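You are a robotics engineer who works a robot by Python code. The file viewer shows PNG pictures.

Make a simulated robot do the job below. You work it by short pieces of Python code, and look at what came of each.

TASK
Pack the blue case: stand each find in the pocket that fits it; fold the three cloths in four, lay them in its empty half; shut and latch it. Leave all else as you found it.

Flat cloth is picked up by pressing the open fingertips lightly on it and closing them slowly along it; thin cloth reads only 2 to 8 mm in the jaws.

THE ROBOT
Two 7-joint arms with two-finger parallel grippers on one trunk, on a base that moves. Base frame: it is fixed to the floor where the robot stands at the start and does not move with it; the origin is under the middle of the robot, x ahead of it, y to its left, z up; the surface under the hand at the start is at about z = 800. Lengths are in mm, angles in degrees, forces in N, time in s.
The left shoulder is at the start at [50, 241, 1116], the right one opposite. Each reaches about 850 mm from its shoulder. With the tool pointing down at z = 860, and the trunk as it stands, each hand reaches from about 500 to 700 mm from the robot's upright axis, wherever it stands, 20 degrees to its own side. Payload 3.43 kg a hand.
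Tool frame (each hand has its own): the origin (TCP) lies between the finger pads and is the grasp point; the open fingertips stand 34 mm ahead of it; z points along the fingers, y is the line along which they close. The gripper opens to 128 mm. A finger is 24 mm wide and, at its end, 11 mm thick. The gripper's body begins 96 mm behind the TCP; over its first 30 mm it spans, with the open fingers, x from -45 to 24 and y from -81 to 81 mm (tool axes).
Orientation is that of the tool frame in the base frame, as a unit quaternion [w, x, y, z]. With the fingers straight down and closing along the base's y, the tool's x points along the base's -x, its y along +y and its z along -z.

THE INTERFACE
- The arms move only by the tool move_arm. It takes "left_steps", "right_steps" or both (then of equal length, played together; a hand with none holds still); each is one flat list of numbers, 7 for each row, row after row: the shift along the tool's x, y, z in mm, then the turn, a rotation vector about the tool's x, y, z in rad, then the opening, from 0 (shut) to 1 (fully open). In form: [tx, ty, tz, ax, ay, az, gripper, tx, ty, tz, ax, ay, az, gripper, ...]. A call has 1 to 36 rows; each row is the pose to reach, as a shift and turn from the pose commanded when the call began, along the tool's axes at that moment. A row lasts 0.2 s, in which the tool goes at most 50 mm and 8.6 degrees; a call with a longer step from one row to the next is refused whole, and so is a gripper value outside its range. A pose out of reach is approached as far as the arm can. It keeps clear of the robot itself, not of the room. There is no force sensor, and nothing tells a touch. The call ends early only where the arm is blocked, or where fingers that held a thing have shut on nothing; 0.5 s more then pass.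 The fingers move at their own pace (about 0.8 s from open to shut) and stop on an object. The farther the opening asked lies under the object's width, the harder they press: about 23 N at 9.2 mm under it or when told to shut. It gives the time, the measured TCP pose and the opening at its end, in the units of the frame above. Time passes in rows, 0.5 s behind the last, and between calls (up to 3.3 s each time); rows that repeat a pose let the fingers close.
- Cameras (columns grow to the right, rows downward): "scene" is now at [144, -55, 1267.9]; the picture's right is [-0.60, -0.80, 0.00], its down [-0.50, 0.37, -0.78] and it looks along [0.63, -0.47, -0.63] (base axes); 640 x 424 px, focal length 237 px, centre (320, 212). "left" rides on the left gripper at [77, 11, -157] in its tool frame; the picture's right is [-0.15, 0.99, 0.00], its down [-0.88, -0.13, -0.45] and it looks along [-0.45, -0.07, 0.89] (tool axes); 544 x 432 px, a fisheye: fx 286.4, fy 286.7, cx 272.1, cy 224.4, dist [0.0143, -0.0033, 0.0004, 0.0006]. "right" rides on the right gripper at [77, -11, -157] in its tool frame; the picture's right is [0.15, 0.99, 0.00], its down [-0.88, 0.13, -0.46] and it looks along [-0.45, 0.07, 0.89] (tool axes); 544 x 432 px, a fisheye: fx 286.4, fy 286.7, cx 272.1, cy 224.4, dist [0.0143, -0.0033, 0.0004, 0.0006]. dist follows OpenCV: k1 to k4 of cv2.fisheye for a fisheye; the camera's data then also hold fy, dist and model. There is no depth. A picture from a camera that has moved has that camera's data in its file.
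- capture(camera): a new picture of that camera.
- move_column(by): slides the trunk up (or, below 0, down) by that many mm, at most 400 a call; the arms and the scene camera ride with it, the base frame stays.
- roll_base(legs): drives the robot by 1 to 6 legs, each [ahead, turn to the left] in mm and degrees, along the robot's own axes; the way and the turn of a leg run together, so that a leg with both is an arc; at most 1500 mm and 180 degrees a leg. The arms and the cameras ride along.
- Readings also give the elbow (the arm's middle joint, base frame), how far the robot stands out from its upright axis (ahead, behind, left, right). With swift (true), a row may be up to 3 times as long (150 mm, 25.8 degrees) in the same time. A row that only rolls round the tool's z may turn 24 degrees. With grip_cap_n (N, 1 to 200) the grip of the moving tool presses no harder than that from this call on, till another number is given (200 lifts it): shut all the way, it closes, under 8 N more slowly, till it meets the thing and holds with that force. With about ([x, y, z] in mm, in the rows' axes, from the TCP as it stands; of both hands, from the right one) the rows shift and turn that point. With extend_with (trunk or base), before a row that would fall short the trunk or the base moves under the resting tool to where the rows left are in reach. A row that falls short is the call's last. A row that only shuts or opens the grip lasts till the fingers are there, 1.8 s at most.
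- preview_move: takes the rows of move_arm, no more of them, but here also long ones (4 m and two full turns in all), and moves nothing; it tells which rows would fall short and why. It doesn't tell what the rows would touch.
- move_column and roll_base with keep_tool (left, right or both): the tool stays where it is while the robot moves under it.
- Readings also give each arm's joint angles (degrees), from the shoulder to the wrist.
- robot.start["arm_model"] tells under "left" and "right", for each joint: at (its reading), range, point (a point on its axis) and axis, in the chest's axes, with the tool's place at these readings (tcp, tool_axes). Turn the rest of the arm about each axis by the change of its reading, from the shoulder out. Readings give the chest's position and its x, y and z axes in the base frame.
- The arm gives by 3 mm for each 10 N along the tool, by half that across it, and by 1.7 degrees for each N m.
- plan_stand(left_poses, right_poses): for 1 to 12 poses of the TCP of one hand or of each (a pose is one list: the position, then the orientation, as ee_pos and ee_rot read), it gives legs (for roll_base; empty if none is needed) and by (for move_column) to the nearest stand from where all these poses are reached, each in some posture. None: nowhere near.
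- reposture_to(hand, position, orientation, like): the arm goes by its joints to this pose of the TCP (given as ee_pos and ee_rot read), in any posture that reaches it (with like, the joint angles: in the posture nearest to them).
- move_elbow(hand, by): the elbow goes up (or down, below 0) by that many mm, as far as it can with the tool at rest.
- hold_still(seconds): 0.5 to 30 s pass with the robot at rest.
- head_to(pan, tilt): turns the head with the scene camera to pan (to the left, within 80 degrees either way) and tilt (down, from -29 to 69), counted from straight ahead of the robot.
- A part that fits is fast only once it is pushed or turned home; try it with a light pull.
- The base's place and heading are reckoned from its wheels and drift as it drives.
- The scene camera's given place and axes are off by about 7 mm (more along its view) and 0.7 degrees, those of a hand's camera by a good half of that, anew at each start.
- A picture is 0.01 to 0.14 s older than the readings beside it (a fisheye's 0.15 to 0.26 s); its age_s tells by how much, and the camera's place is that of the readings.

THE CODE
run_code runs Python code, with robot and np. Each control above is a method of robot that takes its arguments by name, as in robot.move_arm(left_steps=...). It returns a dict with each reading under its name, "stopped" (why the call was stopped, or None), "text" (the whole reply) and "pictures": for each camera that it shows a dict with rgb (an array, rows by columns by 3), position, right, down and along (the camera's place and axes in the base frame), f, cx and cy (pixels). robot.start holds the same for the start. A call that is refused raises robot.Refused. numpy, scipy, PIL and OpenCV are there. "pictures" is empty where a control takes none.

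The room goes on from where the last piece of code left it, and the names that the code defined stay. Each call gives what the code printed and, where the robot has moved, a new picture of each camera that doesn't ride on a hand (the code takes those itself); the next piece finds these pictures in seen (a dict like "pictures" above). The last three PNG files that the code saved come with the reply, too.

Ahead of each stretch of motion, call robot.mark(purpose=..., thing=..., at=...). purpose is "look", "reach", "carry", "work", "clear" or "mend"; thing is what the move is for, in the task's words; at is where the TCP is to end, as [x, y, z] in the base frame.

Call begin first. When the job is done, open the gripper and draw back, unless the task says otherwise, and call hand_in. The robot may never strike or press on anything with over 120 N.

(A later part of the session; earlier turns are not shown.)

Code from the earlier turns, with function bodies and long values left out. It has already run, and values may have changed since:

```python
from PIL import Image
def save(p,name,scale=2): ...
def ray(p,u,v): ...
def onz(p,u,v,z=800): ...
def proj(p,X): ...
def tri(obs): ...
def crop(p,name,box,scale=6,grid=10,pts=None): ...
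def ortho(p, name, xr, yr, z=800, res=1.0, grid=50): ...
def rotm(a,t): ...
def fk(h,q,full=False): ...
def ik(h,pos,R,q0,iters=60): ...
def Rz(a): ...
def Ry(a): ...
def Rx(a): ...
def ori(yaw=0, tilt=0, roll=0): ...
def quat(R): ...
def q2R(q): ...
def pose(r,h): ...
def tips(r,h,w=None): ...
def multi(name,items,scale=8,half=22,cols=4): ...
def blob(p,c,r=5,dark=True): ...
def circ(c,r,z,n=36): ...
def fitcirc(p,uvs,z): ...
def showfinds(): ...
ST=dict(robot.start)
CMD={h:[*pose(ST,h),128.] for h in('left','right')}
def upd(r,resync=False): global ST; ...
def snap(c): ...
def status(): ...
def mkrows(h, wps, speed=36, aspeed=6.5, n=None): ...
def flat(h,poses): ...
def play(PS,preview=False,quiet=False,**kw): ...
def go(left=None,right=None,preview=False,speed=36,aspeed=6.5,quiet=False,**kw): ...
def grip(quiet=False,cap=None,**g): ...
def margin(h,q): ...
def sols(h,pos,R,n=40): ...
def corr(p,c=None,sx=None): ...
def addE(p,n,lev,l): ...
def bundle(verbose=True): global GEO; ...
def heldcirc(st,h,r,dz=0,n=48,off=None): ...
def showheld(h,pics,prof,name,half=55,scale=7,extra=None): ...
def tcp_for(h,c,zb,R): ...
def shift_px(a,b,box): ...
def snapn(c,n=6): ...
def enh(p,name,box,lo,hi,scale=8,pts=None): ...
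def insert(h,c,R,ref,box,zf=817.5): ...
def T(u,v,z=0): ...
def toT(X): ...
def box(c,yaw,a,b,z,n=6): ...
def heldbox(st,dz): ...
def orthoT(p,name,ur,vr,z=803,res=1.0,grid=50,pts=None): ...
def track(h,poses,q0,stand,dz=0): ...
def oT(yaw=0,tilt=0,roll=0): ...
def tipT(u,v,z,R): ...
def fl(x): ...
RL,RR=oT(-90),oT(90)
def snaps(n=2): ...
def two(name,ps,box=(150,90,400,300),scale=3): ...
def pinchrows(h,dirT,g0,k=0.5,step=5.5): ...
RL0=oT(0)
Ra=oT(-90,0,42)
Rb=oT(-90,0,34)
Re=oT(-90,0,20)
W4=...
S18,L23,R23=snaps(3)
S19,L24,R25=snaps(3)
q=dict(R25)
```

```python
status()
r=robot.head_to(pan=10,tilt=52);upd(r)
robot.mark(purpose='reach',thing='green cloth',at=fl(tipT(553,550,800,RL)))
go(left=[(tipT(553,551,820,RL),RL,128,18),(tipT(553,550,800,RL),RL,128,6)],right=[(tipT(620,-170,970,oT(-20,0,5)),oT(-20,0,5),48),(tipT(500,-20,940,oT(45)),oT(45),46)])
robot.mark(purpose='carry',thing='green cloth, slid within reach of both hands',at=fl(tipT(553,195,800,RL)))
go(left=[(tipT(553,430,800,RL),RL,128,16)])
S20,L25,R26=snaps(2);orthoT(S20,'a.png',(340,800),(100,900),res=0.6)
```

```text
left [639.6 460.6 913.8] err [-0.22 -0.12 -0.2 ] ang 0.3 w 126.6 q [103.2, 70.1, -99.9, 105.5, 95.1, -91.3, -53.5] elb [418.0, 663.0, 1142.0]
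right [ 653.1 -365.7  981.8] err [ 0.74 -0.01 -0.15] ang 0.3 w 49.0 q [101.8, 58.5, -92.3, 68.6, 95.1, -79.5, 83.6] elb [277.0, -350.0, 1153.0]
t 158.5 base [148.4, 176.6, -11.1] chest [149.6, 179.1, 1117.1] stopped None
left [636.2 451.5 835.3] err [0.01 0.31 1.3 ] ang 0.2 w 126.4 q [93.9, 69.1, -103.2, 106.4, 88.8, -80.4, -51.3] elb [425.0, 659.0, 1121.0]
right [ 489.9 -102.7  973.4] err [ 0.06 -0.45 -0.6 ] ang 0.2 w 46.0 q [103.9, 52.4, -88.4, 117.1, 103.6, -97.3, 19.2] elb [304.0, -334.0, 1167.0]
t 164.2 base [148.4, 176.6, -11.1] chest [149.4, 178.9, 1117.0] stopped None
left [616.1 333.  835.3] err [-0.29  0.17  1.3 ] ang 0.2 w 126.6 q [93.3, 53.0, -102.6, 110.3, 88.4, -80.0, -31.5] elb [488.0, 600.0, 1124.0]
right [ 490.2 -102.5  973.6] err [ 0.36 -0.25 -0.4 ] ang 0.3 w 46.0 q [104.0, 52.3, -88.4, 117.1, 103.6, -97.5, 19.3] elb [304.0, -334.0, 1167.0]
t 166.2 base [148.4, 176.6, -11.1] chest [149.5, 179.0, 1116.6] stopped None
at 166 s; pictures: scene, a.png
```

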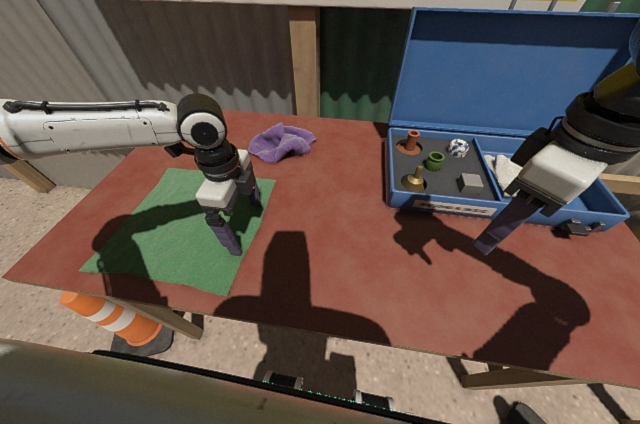

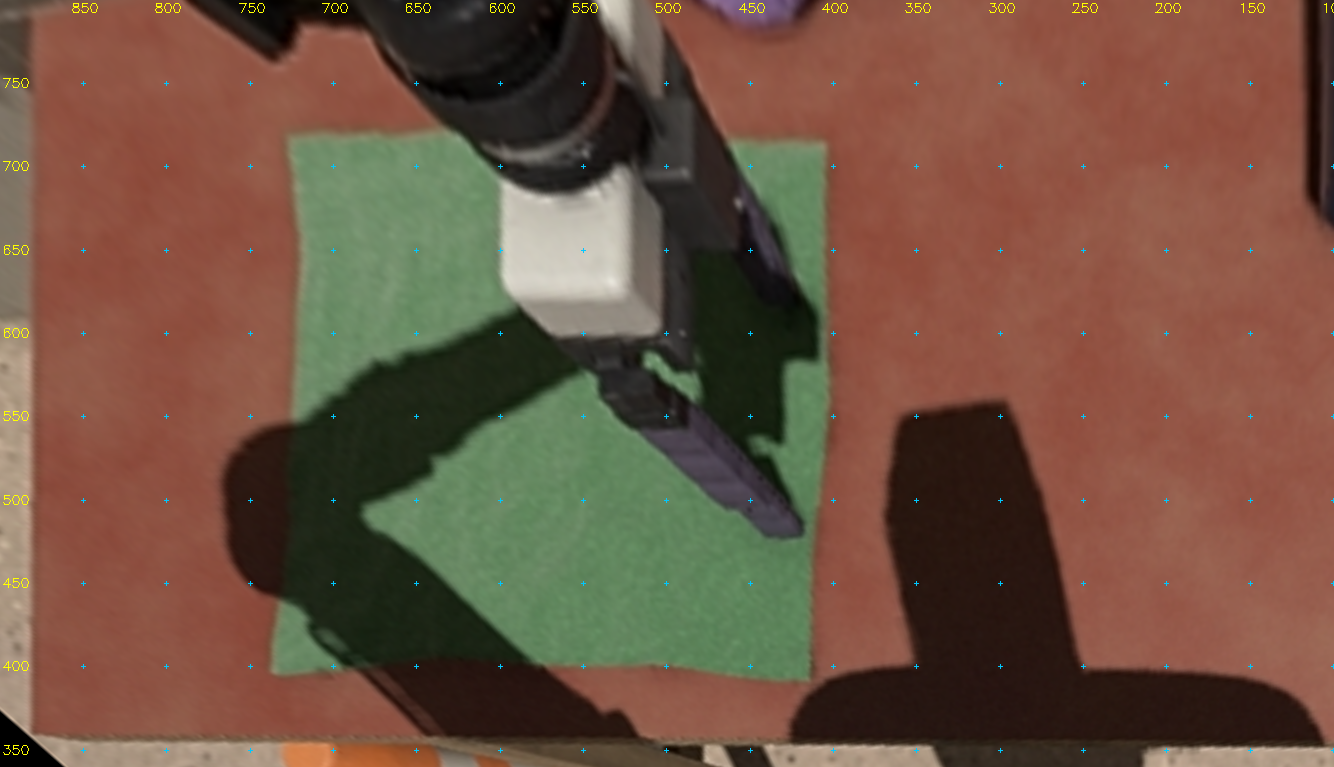

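```python
go(left=[(tipT(553,191,800,RL),RL,128,20)],quiet=True)
robot.mark(purpose='reach',thing='green cloth, near corners',at=fl(tipT(419,192,800,RR)))
A=mkrows('left',[(tipT(550,200,835,RL),RL,120,15),(tipT(470,400,865,RL),RL,60),(tipT(421,480,835,RL),RL,46)])
B=mkrows('right',[(tipT(440,130,880,RR),oT(80),46),(tipT(417,194,835,RR),RR,46)])
B=[tuple(CMD['right'])]*4+B
play({'left':A,'right':B})
S21,L26,R27=snaps(2)
a=orthoT(L26,None,(340,760),(380,580),res=0.5,grid=20);b=orthoT(R27,None,(340,760),(100,300),res=0.5,grid=20)
Image.fromarray((255*(np.hstack([a,b])/255.)**0.7).astype(np.uint8)).save('c.png')
```

```text
left [494.1 403.6 869.1] err [-0.35 -0.33  0.1 ] ang 0.3 w 45.6 q [97.5, 77.9, -100.8, 139.5, 88.3, -86.3, -27.3] elb [384.0, 684.0, 1123.0]
right [443.5 122.1 868.1] err [ 0.2  -0.41 -0.9 ] ang 0.2 w 46.0 q [93.3, 13.5, -95.2, 118.3, 90.8, -84.6, 13.2] elb [443.0, -177.0, 1132.0]
t 171.8 base [148.4, 176.6, -11.1] chest [149.7, 179.0, 1116.2] stopped None
at 172 s; pictures: scene, c.png
```

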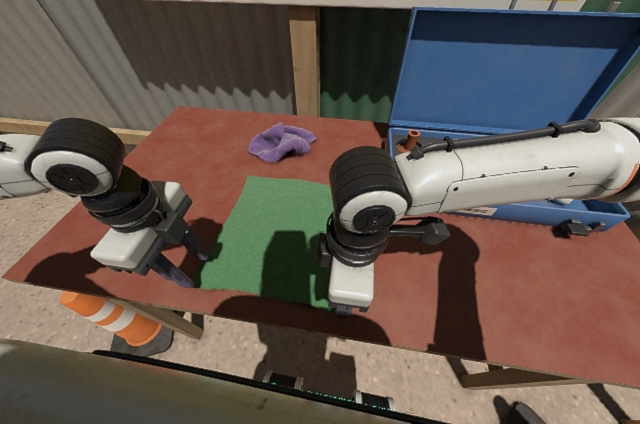

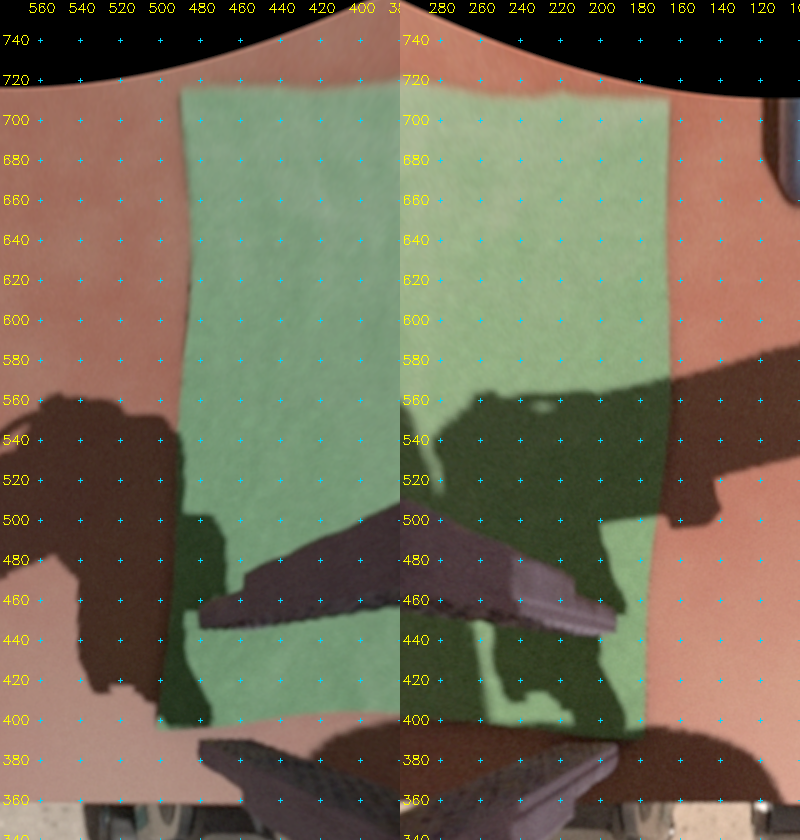

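```python
gL=(423,481);gR=(419,195)
go(left=[(tipT(*gL,810,RL),RL,46,15),(tipT(*gL,799.5,RL),RL,46,6)],right=[(tipT(*gR,810,RR),RR,46,15),(tipT(*gR,799.5,RR),RR,46,6)])
robot.mark(purpose='work',thing='green cloth: first fold',at=fl(tipT(656,185,820,RR)))
play({'left':pinchrows('left',(1,0),46),'right':pinchrows('right',(1,0),46)},grip_cap_n=200)
if ST['left_width']>1 and ST['right_width']>1:
    go(left=[(tipT(450,480,830,RL),RL,0,15),(tipT(492,479,885,RL),RL,0,20),(tipT(550,477,920,RL),RL,0,20)],right=[(tipT(447,195,830,RR),RR,0,15),(tipT(490,193,885,RR),RR,0,20),(tipT(548,190,920,RR),RR,0,20)])
S12,L15,R17=snaps();two('a.png',[L15,R17],box=(60,40,500,310),scale=1.8);crop(S12,'c.png',(150,130,420,330),scale=5,grid=20)
```

```text
left [495.7 404.5 835.2] err [-0.89 -0.09  1.7 ] ang 0.3 w 45.8 q [92.4, 77.2, -103.7, 138.2, 81.7, -81.9, -27.1] elb [387.0, 682.0, 1115.0]
right [446.1 122.8 835.6] err [ 0.66 -0.37  2.1 ] ang 0.2 w 46.0 q [90.0, 12.9, -98.7, 117.0, 86.0, -82.4, 12.9] elb [444.0, -174.0, 1113.0]
t 172.9 base [148.4, 176.6, -11.1] chest [149.0, 178.9, 1116.5] stopped None
left [516.4 401.2 835.2] err [-0.9   0.08  1.7 ] ang 0.2 w 2.0 q [92.2, 74.4, -102.9, 133.6, 83.2, -81.8, -29.0] elb [401.0, 675.0, 1116.0]
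right [465.2 119.9 835.6] err [-0.95  0.2   2.1 ] ang 0.4 w 6.8 q [90.5, 13.5, -99.1, 113.7, 87.0, -81.4, 8.6] elb [443.0, -178.0, 1116.0]
t 180.3 base [148.4, 176.6, -11.1] chest [148.9, 179.1, 1116.4] stopped None
left [621.2 379.7 954.5] err [0.02 0.02 0.5 ] ang 0.2 w 2.0 q [104.1, 60.3, -93.6, 109.5, 99.5, -95.7, -39.2] elb [457.0, 630.0, 1157.0]
right [572.2  96.5 954. ] err [ 0.36 -0.45  0.  ] ang 0.3 w 2.0 q [100.3, 12.9, -89.3, 91.0, 100.3, -92.7, -13.3] elb [440.0, -173.0, 1172.0]
t 182.6 base [148.4, 176.6, -11.1] chest [149.5, 179.2, 1116.5] stopped None
at 183 s; pictures: scene, a.png, c.png
```

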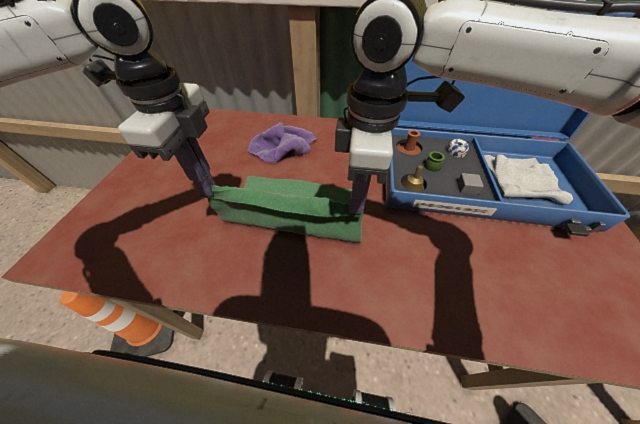

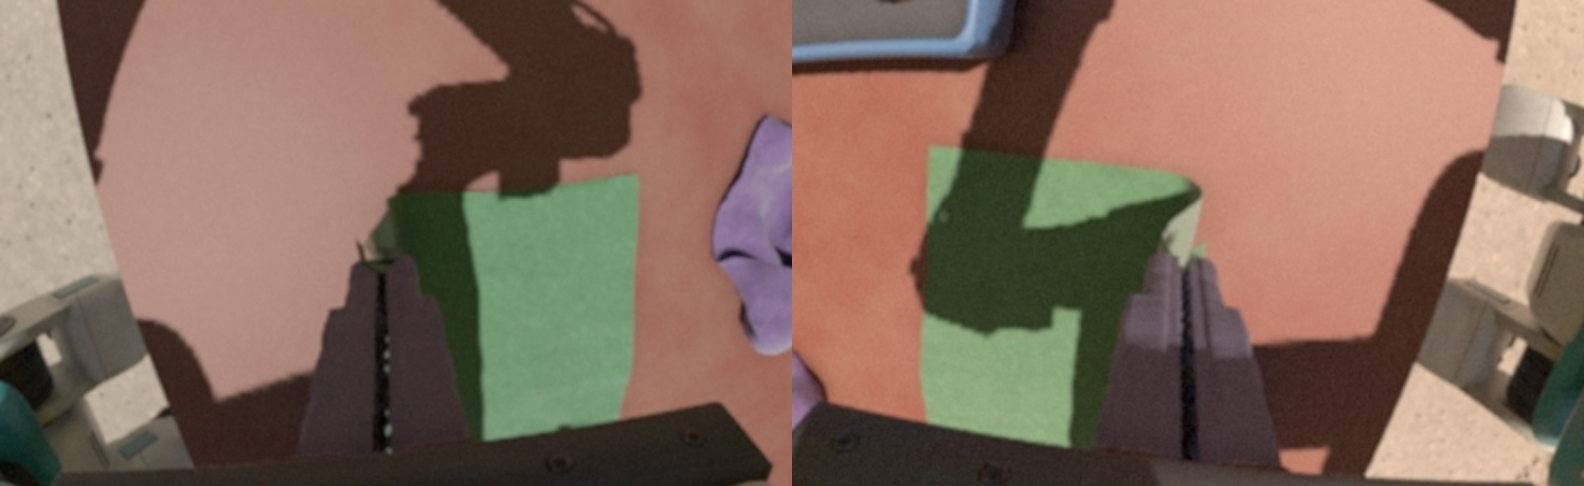

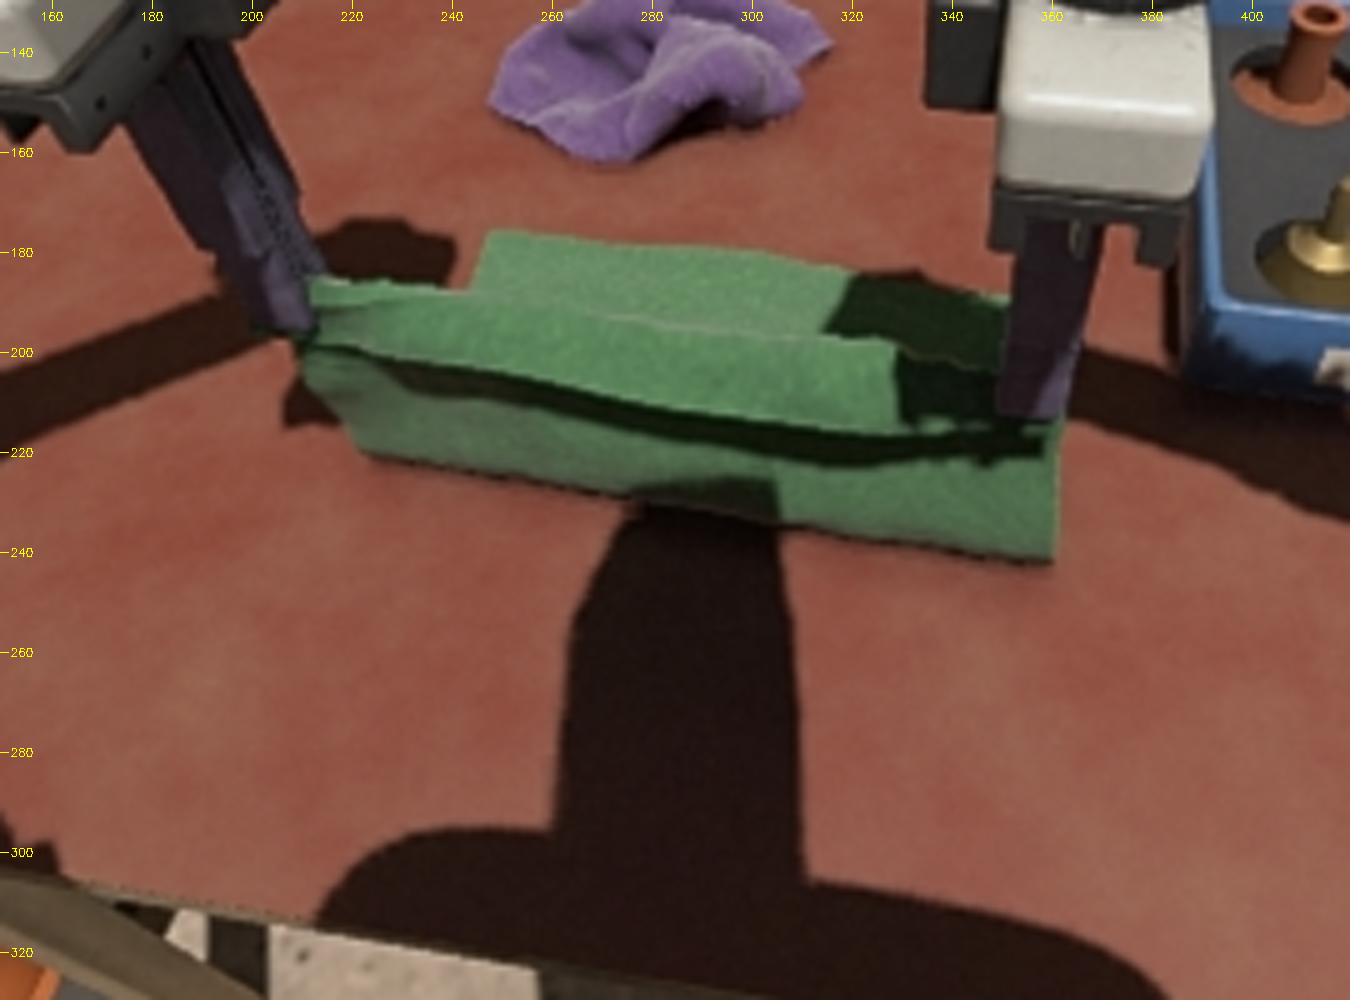

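```python
go(left=[(tipT(600,475,897,RL),RL,0,18),(tipT(640,473,853,RL),RL,0,16),(tipT(659,472,820,RL),RL,0,12)],right=[(tipT(597,188,897,RR),RR,0,18),(tipT(637,186,853,RR),RR,0,16),(tipT(656,185,820,RR),RR,0,12)],quiet=True)
go(left=[(tipT(667,472,818,RL),RL,16,4),(tipT(681,472,818,RL),RL,38,6)],right=[(tipT(663,185,818,RR),RR,16,4),(tipT(677,185,818,RR),RR,38,6)],quiet=True)
S12,L15,R17=snaps();two('a.png',[L15,R17],box=(60,60,500,310),scale=1.8);crop(S12,'c.png',(190,130,400,260),scale=7,grid=20)
```

```text
at 187 s; pictures: scene, a.png, c.png
```

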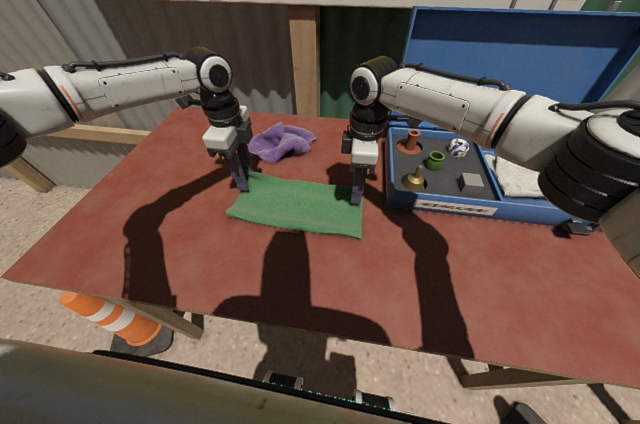

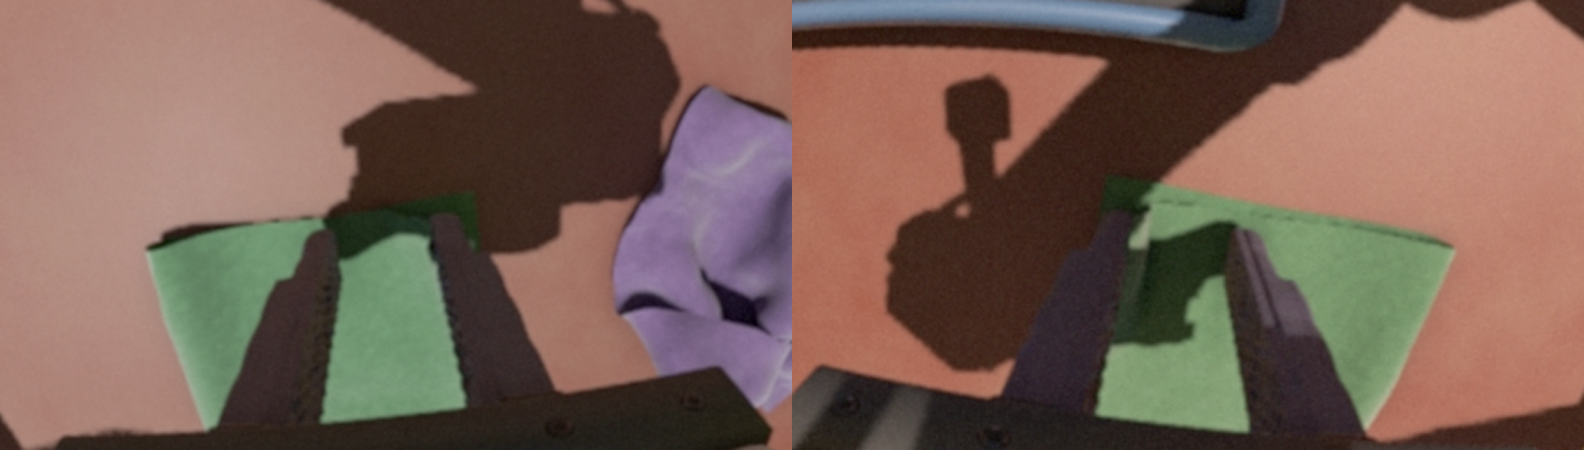

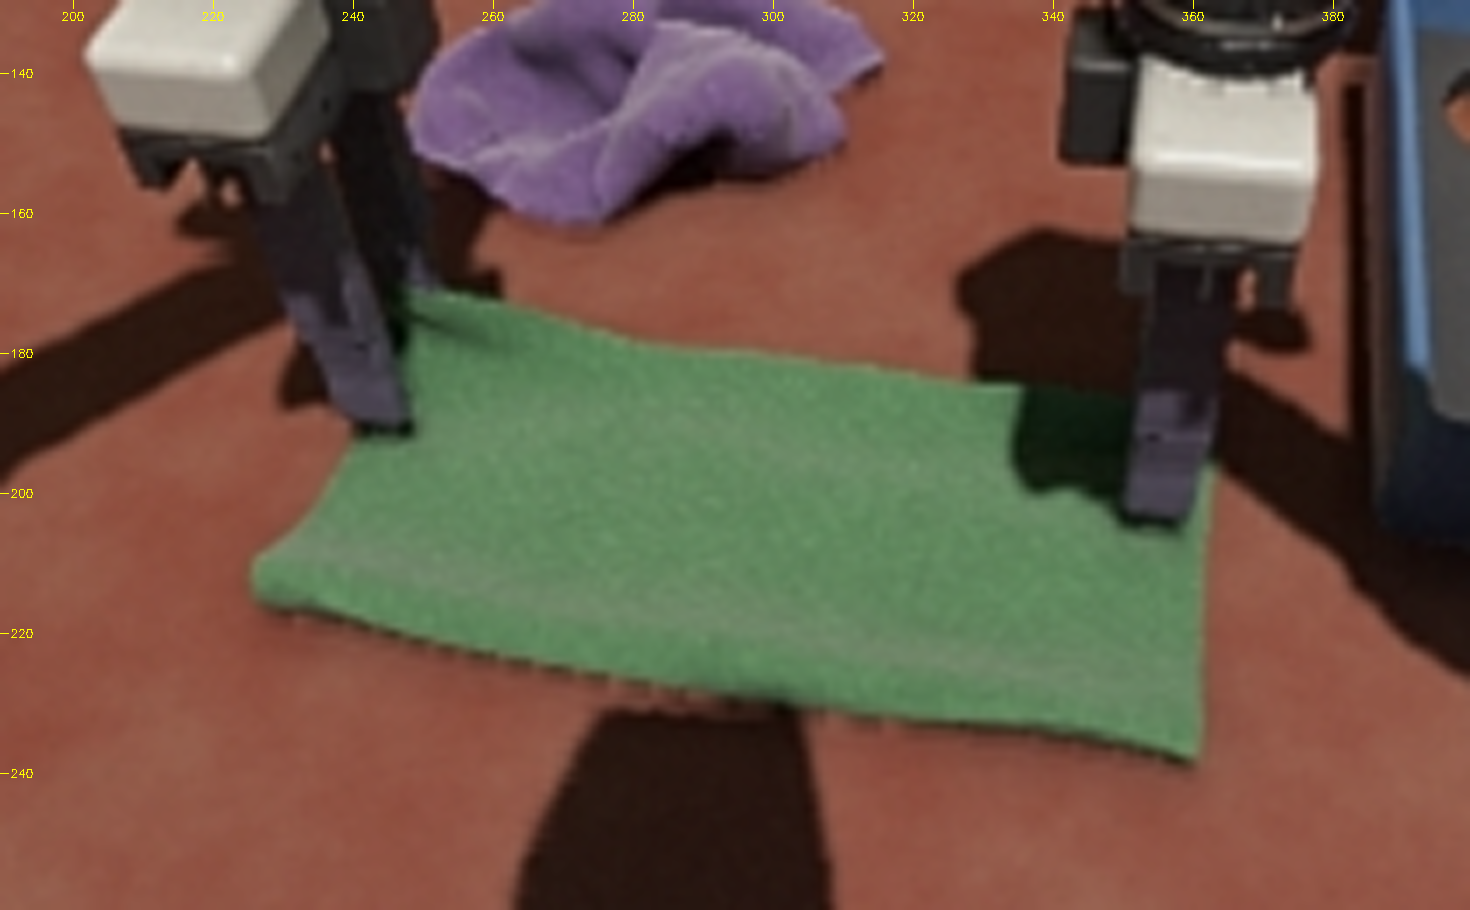

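```python
robot.mark(purpose='reach',thing='green cloth, left short edge',at=fl(tipT(640,450,800,RL0)))
go(left=[(tipT(684,473,860,RL),RL,42,15),(tipT(660,475,885,RL),oT(-40),60),(tipT(640,455,850,RL0),RL0,72)],right=[(tipT(680,184,860,RR),RR,42,15),(tipT(590,40,940,RR),oT(40),50),(tipT(560,-10,945,RR),oT(15),56)])
S22,L27,R28=snaps(3)
a=orthoT(S22,None,(500,780),(120,560),z=804,res=0.5);b=orthoT(L27,None,(500,780),(120,560),z=804,res=0.5)
Image.fromarray((255*(np.vstack([a,b])/255.)**0.75).astype(np.uint8)).save('b.png')
```

```text
left [706.2 343.3 883.8] err [-0.12  0.17 -0.2 ] ang 0.3 w 71.2 q [98.2, 45.8, -101.3, 88.2, 95.7, -84.9, 42.9] elb [508.0, 568.0, 1145.0]
right [ 551.7 -103.   979.1] err [ 1.03 -0.71  0.1 ] ang 0.2 w 54.8 q [105.1, 44.6, -91.5, 102.5, 102.7, -96.6, 42.0] elb [337.0, -310.0, 1177.0]
t 190.9 base [148.4, 176.6, -11.1] chest [149.7, 179.2, 1116.0] stopped None
at 191 s; pictures: scene, b.png
```

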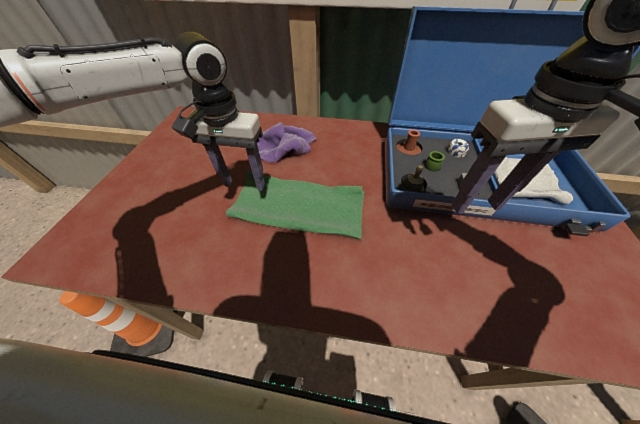

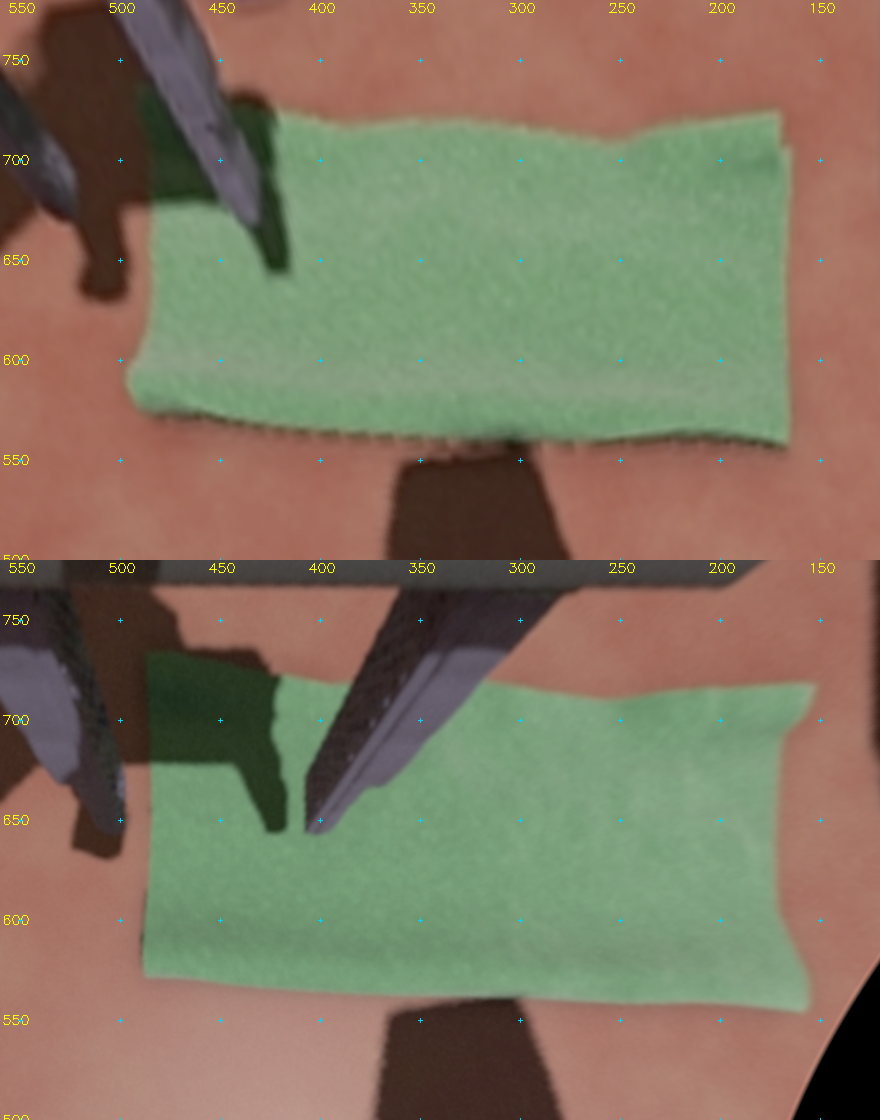

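```python
go(left=[(tipT(648,447,820,RL0),RL0,78,15),(tipT(648,446,798.7,RL0),RL0,78,7)])
robot.mark(purpose='work',thing='green cloth: second fold',at=fl(tipT(605,258,828,RL0)))
play({'left':pinchrows('left',(0,-1),78,step=7)})
L20=snapn('left',2);L20['stand']=2
go(left=[(tipT(647,408,822,RL0),RL0,0,12),(tipT(644,405,865,RL0),RL0,0,15)])
S16,L21,R21=snaps();two('a.png',[L20,L21],box=(180,80,400,300),scale=3.6);crop(S16,'c.png',(190,130,400,260),scale=7,grid=20)
```

```text
left [712.6 332.4 835.5] err [-0.12 -0.53  2.8 ] ang 0.3 w 77.2 q [92.6, 43.1, -102.0, 85.2, 92.7, -79.9, 43.4] elb [517.0, 555.0, 1123.0]
right [ 551.3 -102.9  979.4] err [ 0.63 -0.61  0.4 ] ang 0.3 w 54.8 q [105.1, 44.5, -91.5, 102.4, 102.7, -96.6, 41.9] elb [337.0, -310.0, 1177.0]
t 192.2 base [148.4, 176.6, -11.1] chest [149.1, 179.1, 1116.1] stopped None
left [706.9 296.6 835.9] err [0.28 0.16 3.2 ] ang 0.3 w 8.8 q [92.4, 38.4, -102.2, 84.7, 92.7, -79.6, 47.5] elb [529.0, 532.0, 1125.0]
right [ 551.1 -102.9  978.9] err [ 0.43 -0.61 -0.1 ] ang 0.3 w 54.8 q [104.8, 44.6, -91.6, 102.7, 102.4, -96.3, 42.0] elb [337.0, -310.0, 1178.0]
t 195.1 base [148.4, 176.6, -11.1] chest [149.2, 179.1, 1118.8] stopped None
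left [701.7 292.9 899.6] err [-0.31 -0.26  0.6 ] ang 0.1 w 7.4 q [99.1, 39.0, -100.2, 86.6, 97.3, -86.1, 48.3] elb [525.0, 535.0, 1154.0]
right [ 551.5 -102.9  978.9] err [ 0.83 -0.61 -0.1 ] ang 0.3 w 54.8 q [105.0, 44.6, -91.5, 102.6, 102.6, -96.5, 41.9] elb [337.0, -310.0, 1177.0]
t 196.5 base [148.4, 176.6, -11.1] chest [149.6, 179.1, 1116.9] stopped None
at 197 s; pictures: scene, a.png, c.png
```

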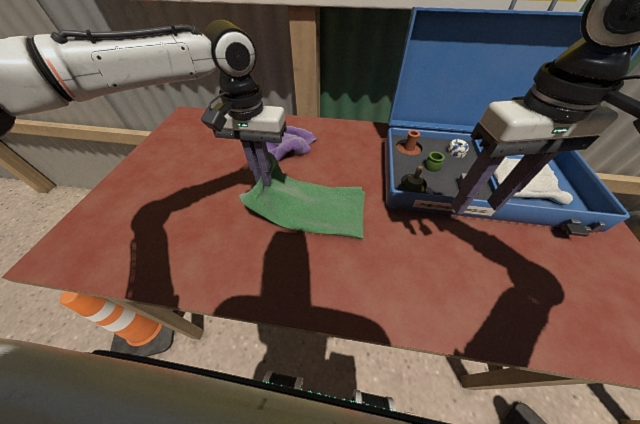

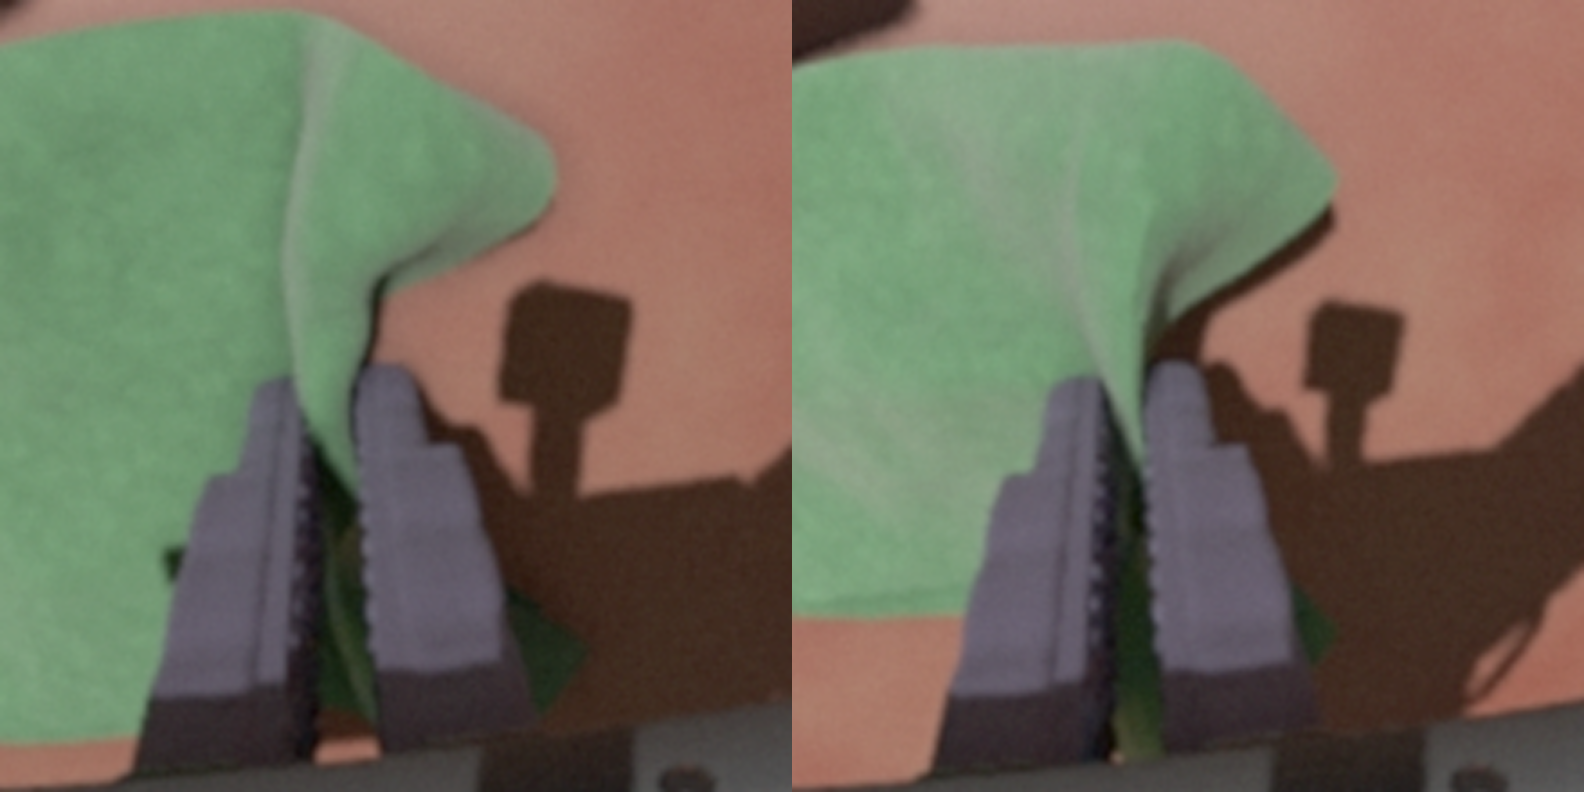

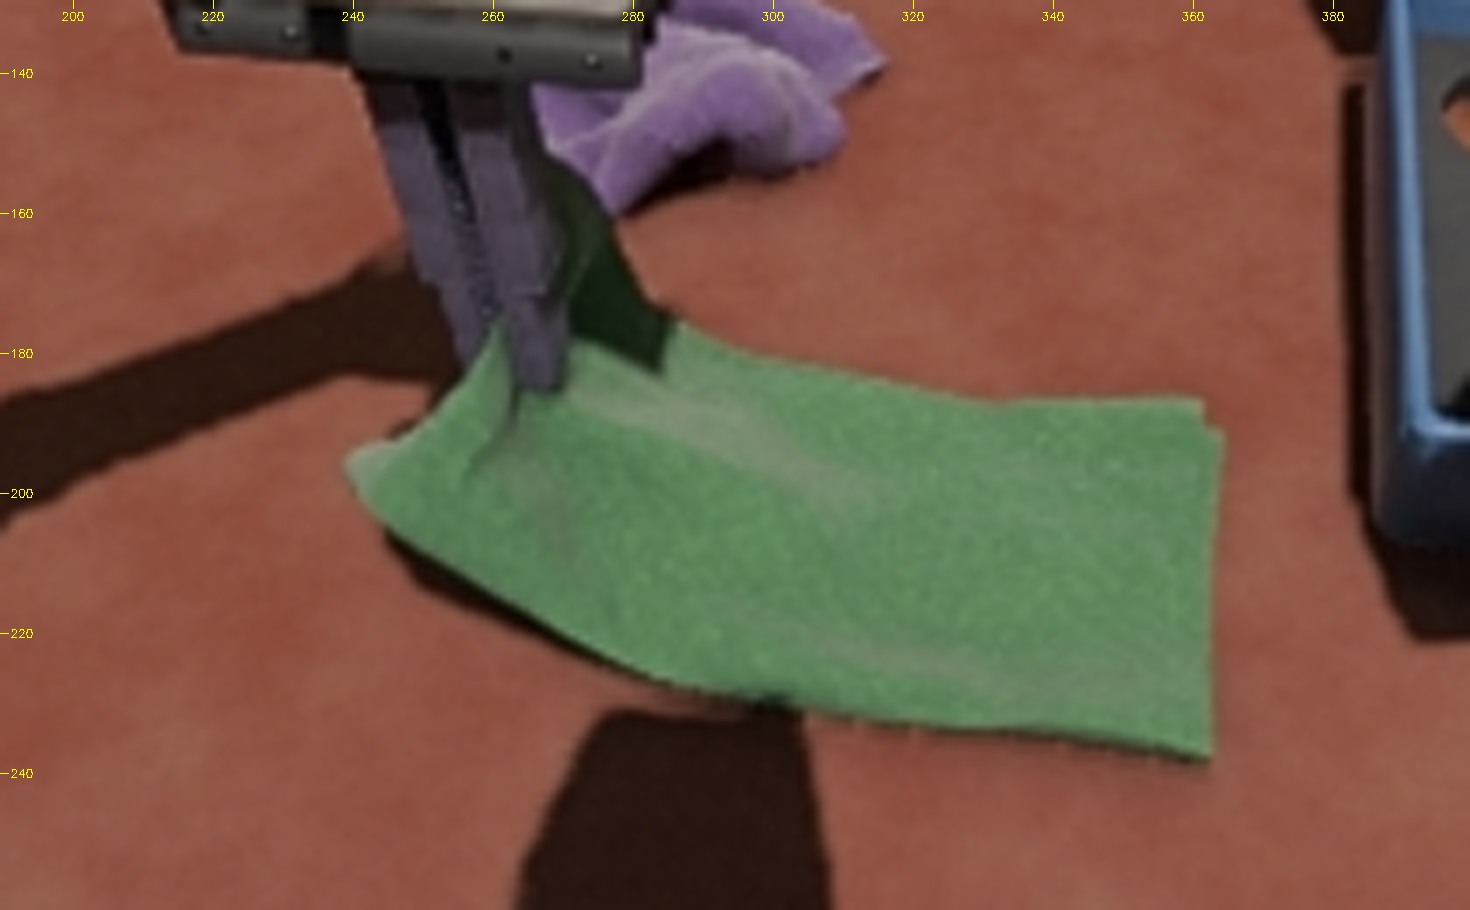

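```python
go(left=[(tipT(635,430,960,RL0),RL0,0,24),(tipT(622,470,1062,RL0),RL0,0,22)])
S16,L21,R21=snaps();crop(S16,'c.png',(130,20,360,260),scale=4,grid=20)
```

```text
left [ 691.1  361.1 1096.1] err [0.06 0.21 0.1 ] ang 0.1 w 7.4 q [119.2, 43.0, -95.4, 78.3, 108.4, -108.4, 38.9] elb [489.0, 560.0, 1232.0]
right [ 551.5 -103.   978.6] err [ 0.83 -0.71 -0.4 ] ang 0.3 w 54.8 q [105.0, 44.5, -91.5, 102.5, 102.7, -96.6, 41.9] elb [337.0, -310.0, 1177.0]
t 199.1 base [148.4, 176.6, -11.1] chest [149.7, 179.0, 1116.3] stopped None
at 200 s; pictures: scene, c.png
```

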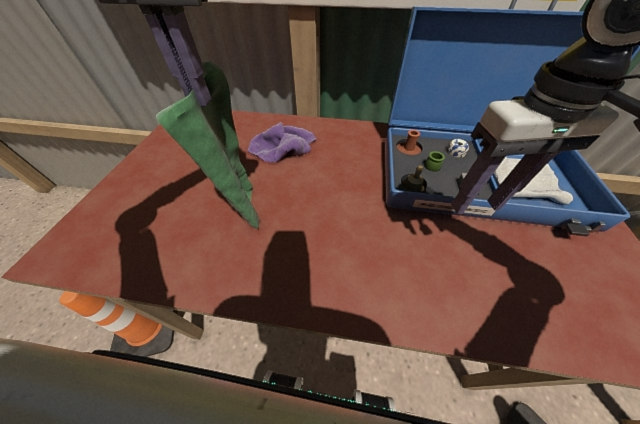

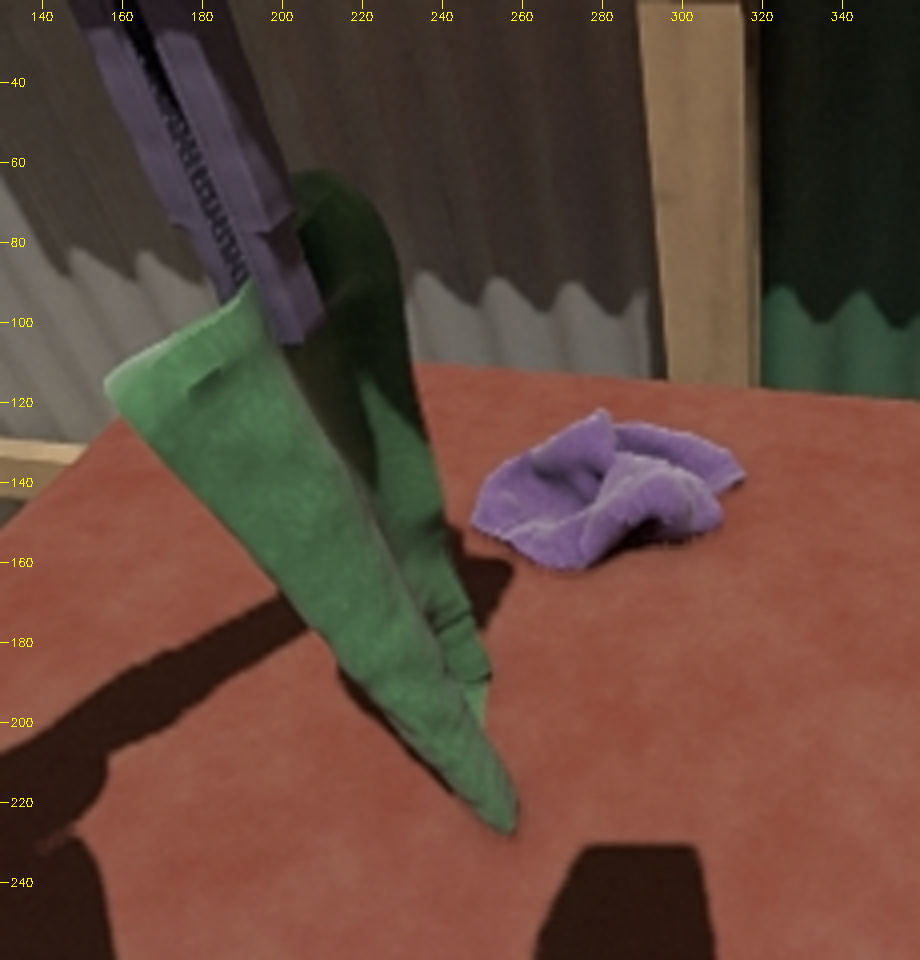

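```python
Rq=oT(0,4)
go(left=[(tipT(622,475,1090,Rq),Rq,0,14)])
S16,L21,R21=snaps();crop(S16,'c.png',(130,0,360,260),scale=4,grid=20);save(L21,'a.png')
```

```text
left [ 689.7  365.9 1123.5] err [ 0.17 -0.32 -0.42] ang 0.2 w 7.4 q [124.8, 43.9, -98.5, 79.7, 109.6, -106.9, 38.6] elb [475.0, 566.0, 1250.0]
right [ 551.5 -102.8  978.6] err [ 0.83 -0.51 -0.4 ] ang 0.3 w 54.8 q [105.0, 44.6, -91.5, 102.6, 102.6, -96.5, 41.9] elb [337.0, -310.0, 1177.0]
t 200.7 base [148.4, 176.6, -11.1] chest [149.7, 179.1, 1116.8] stopped None
at 201 s; pictures: scene, c.png, a.png
```

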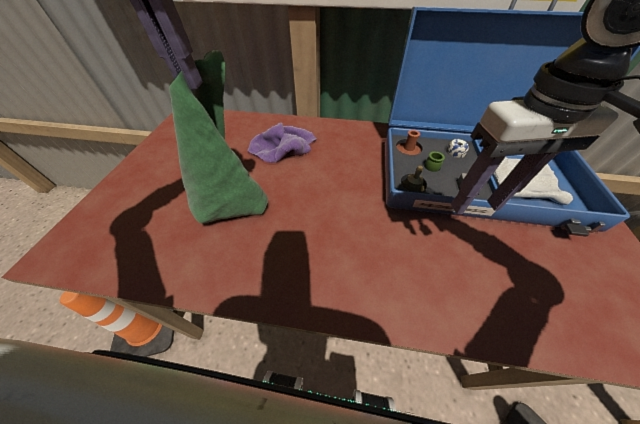

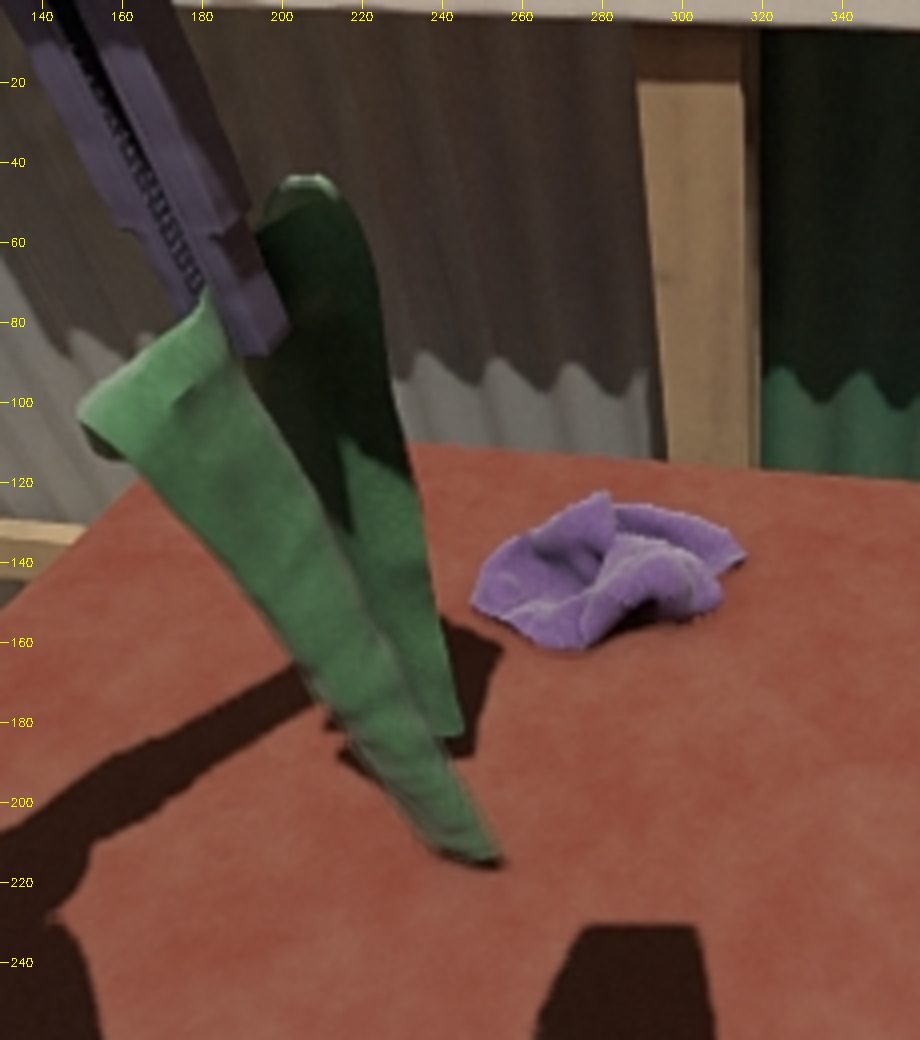

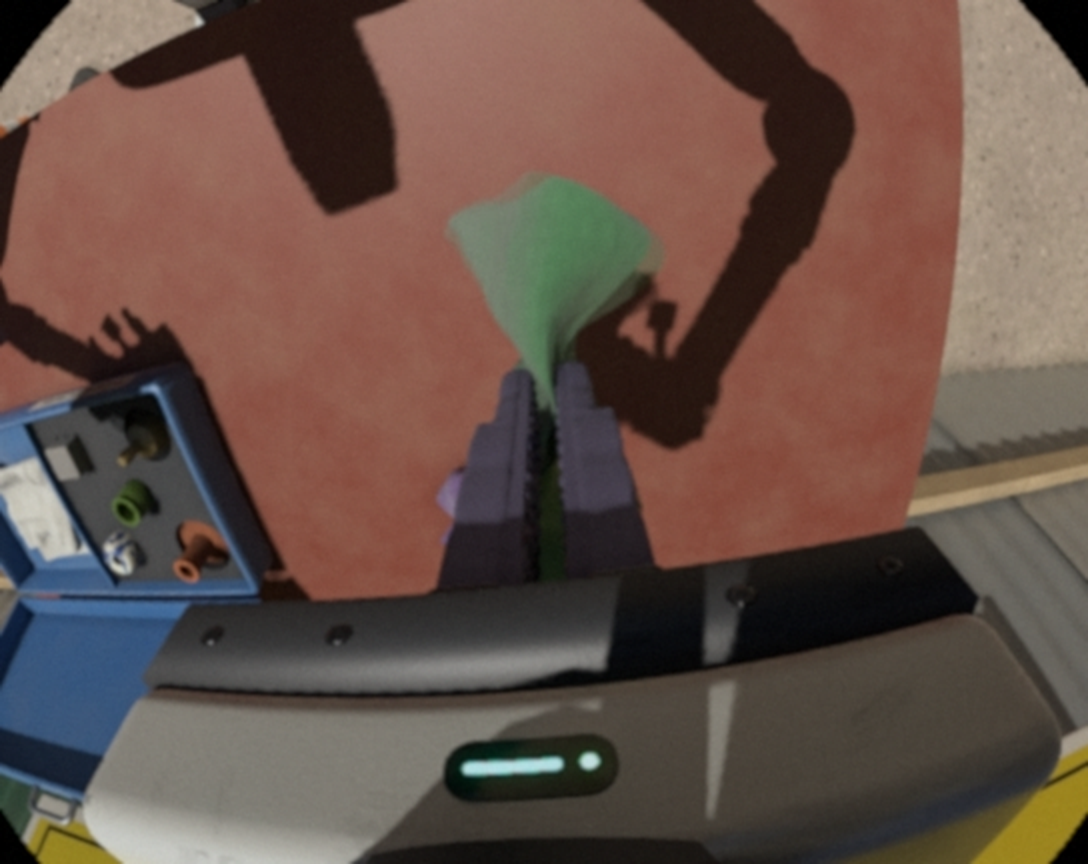

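```python
S,L,R_=snaps(6)
print(status())
save(S,'s.png',2); save(L,'l.png',2); save(R_,'r.png',2)
```

```text
left [ 689.7  365.9 1123.5] err [ 0.17 -0.32 -0.42] ang 0.2 w 7.4 q [124.8, 43.9, -98.5, 79.7, 109.6, -106.9, 38.6] elb [475.0, 566.0, 1250.0]
right [ 551.5 -102.8  978.6] err [ 0.83 -0.51 -0.4 ] ang 0.3 w 54.8 q [105.0, 44.6, -91.5, 102.6, 102.6, -96.5, 41.9] elb [337.0, -310.0, 1177.0]
t 200.7 base [148.4, 176.6, -11.1] chest [149.7, 179.1, 1116.8] stopped None
None
at 205 s; pictures: s.png, l.png, r.png
```

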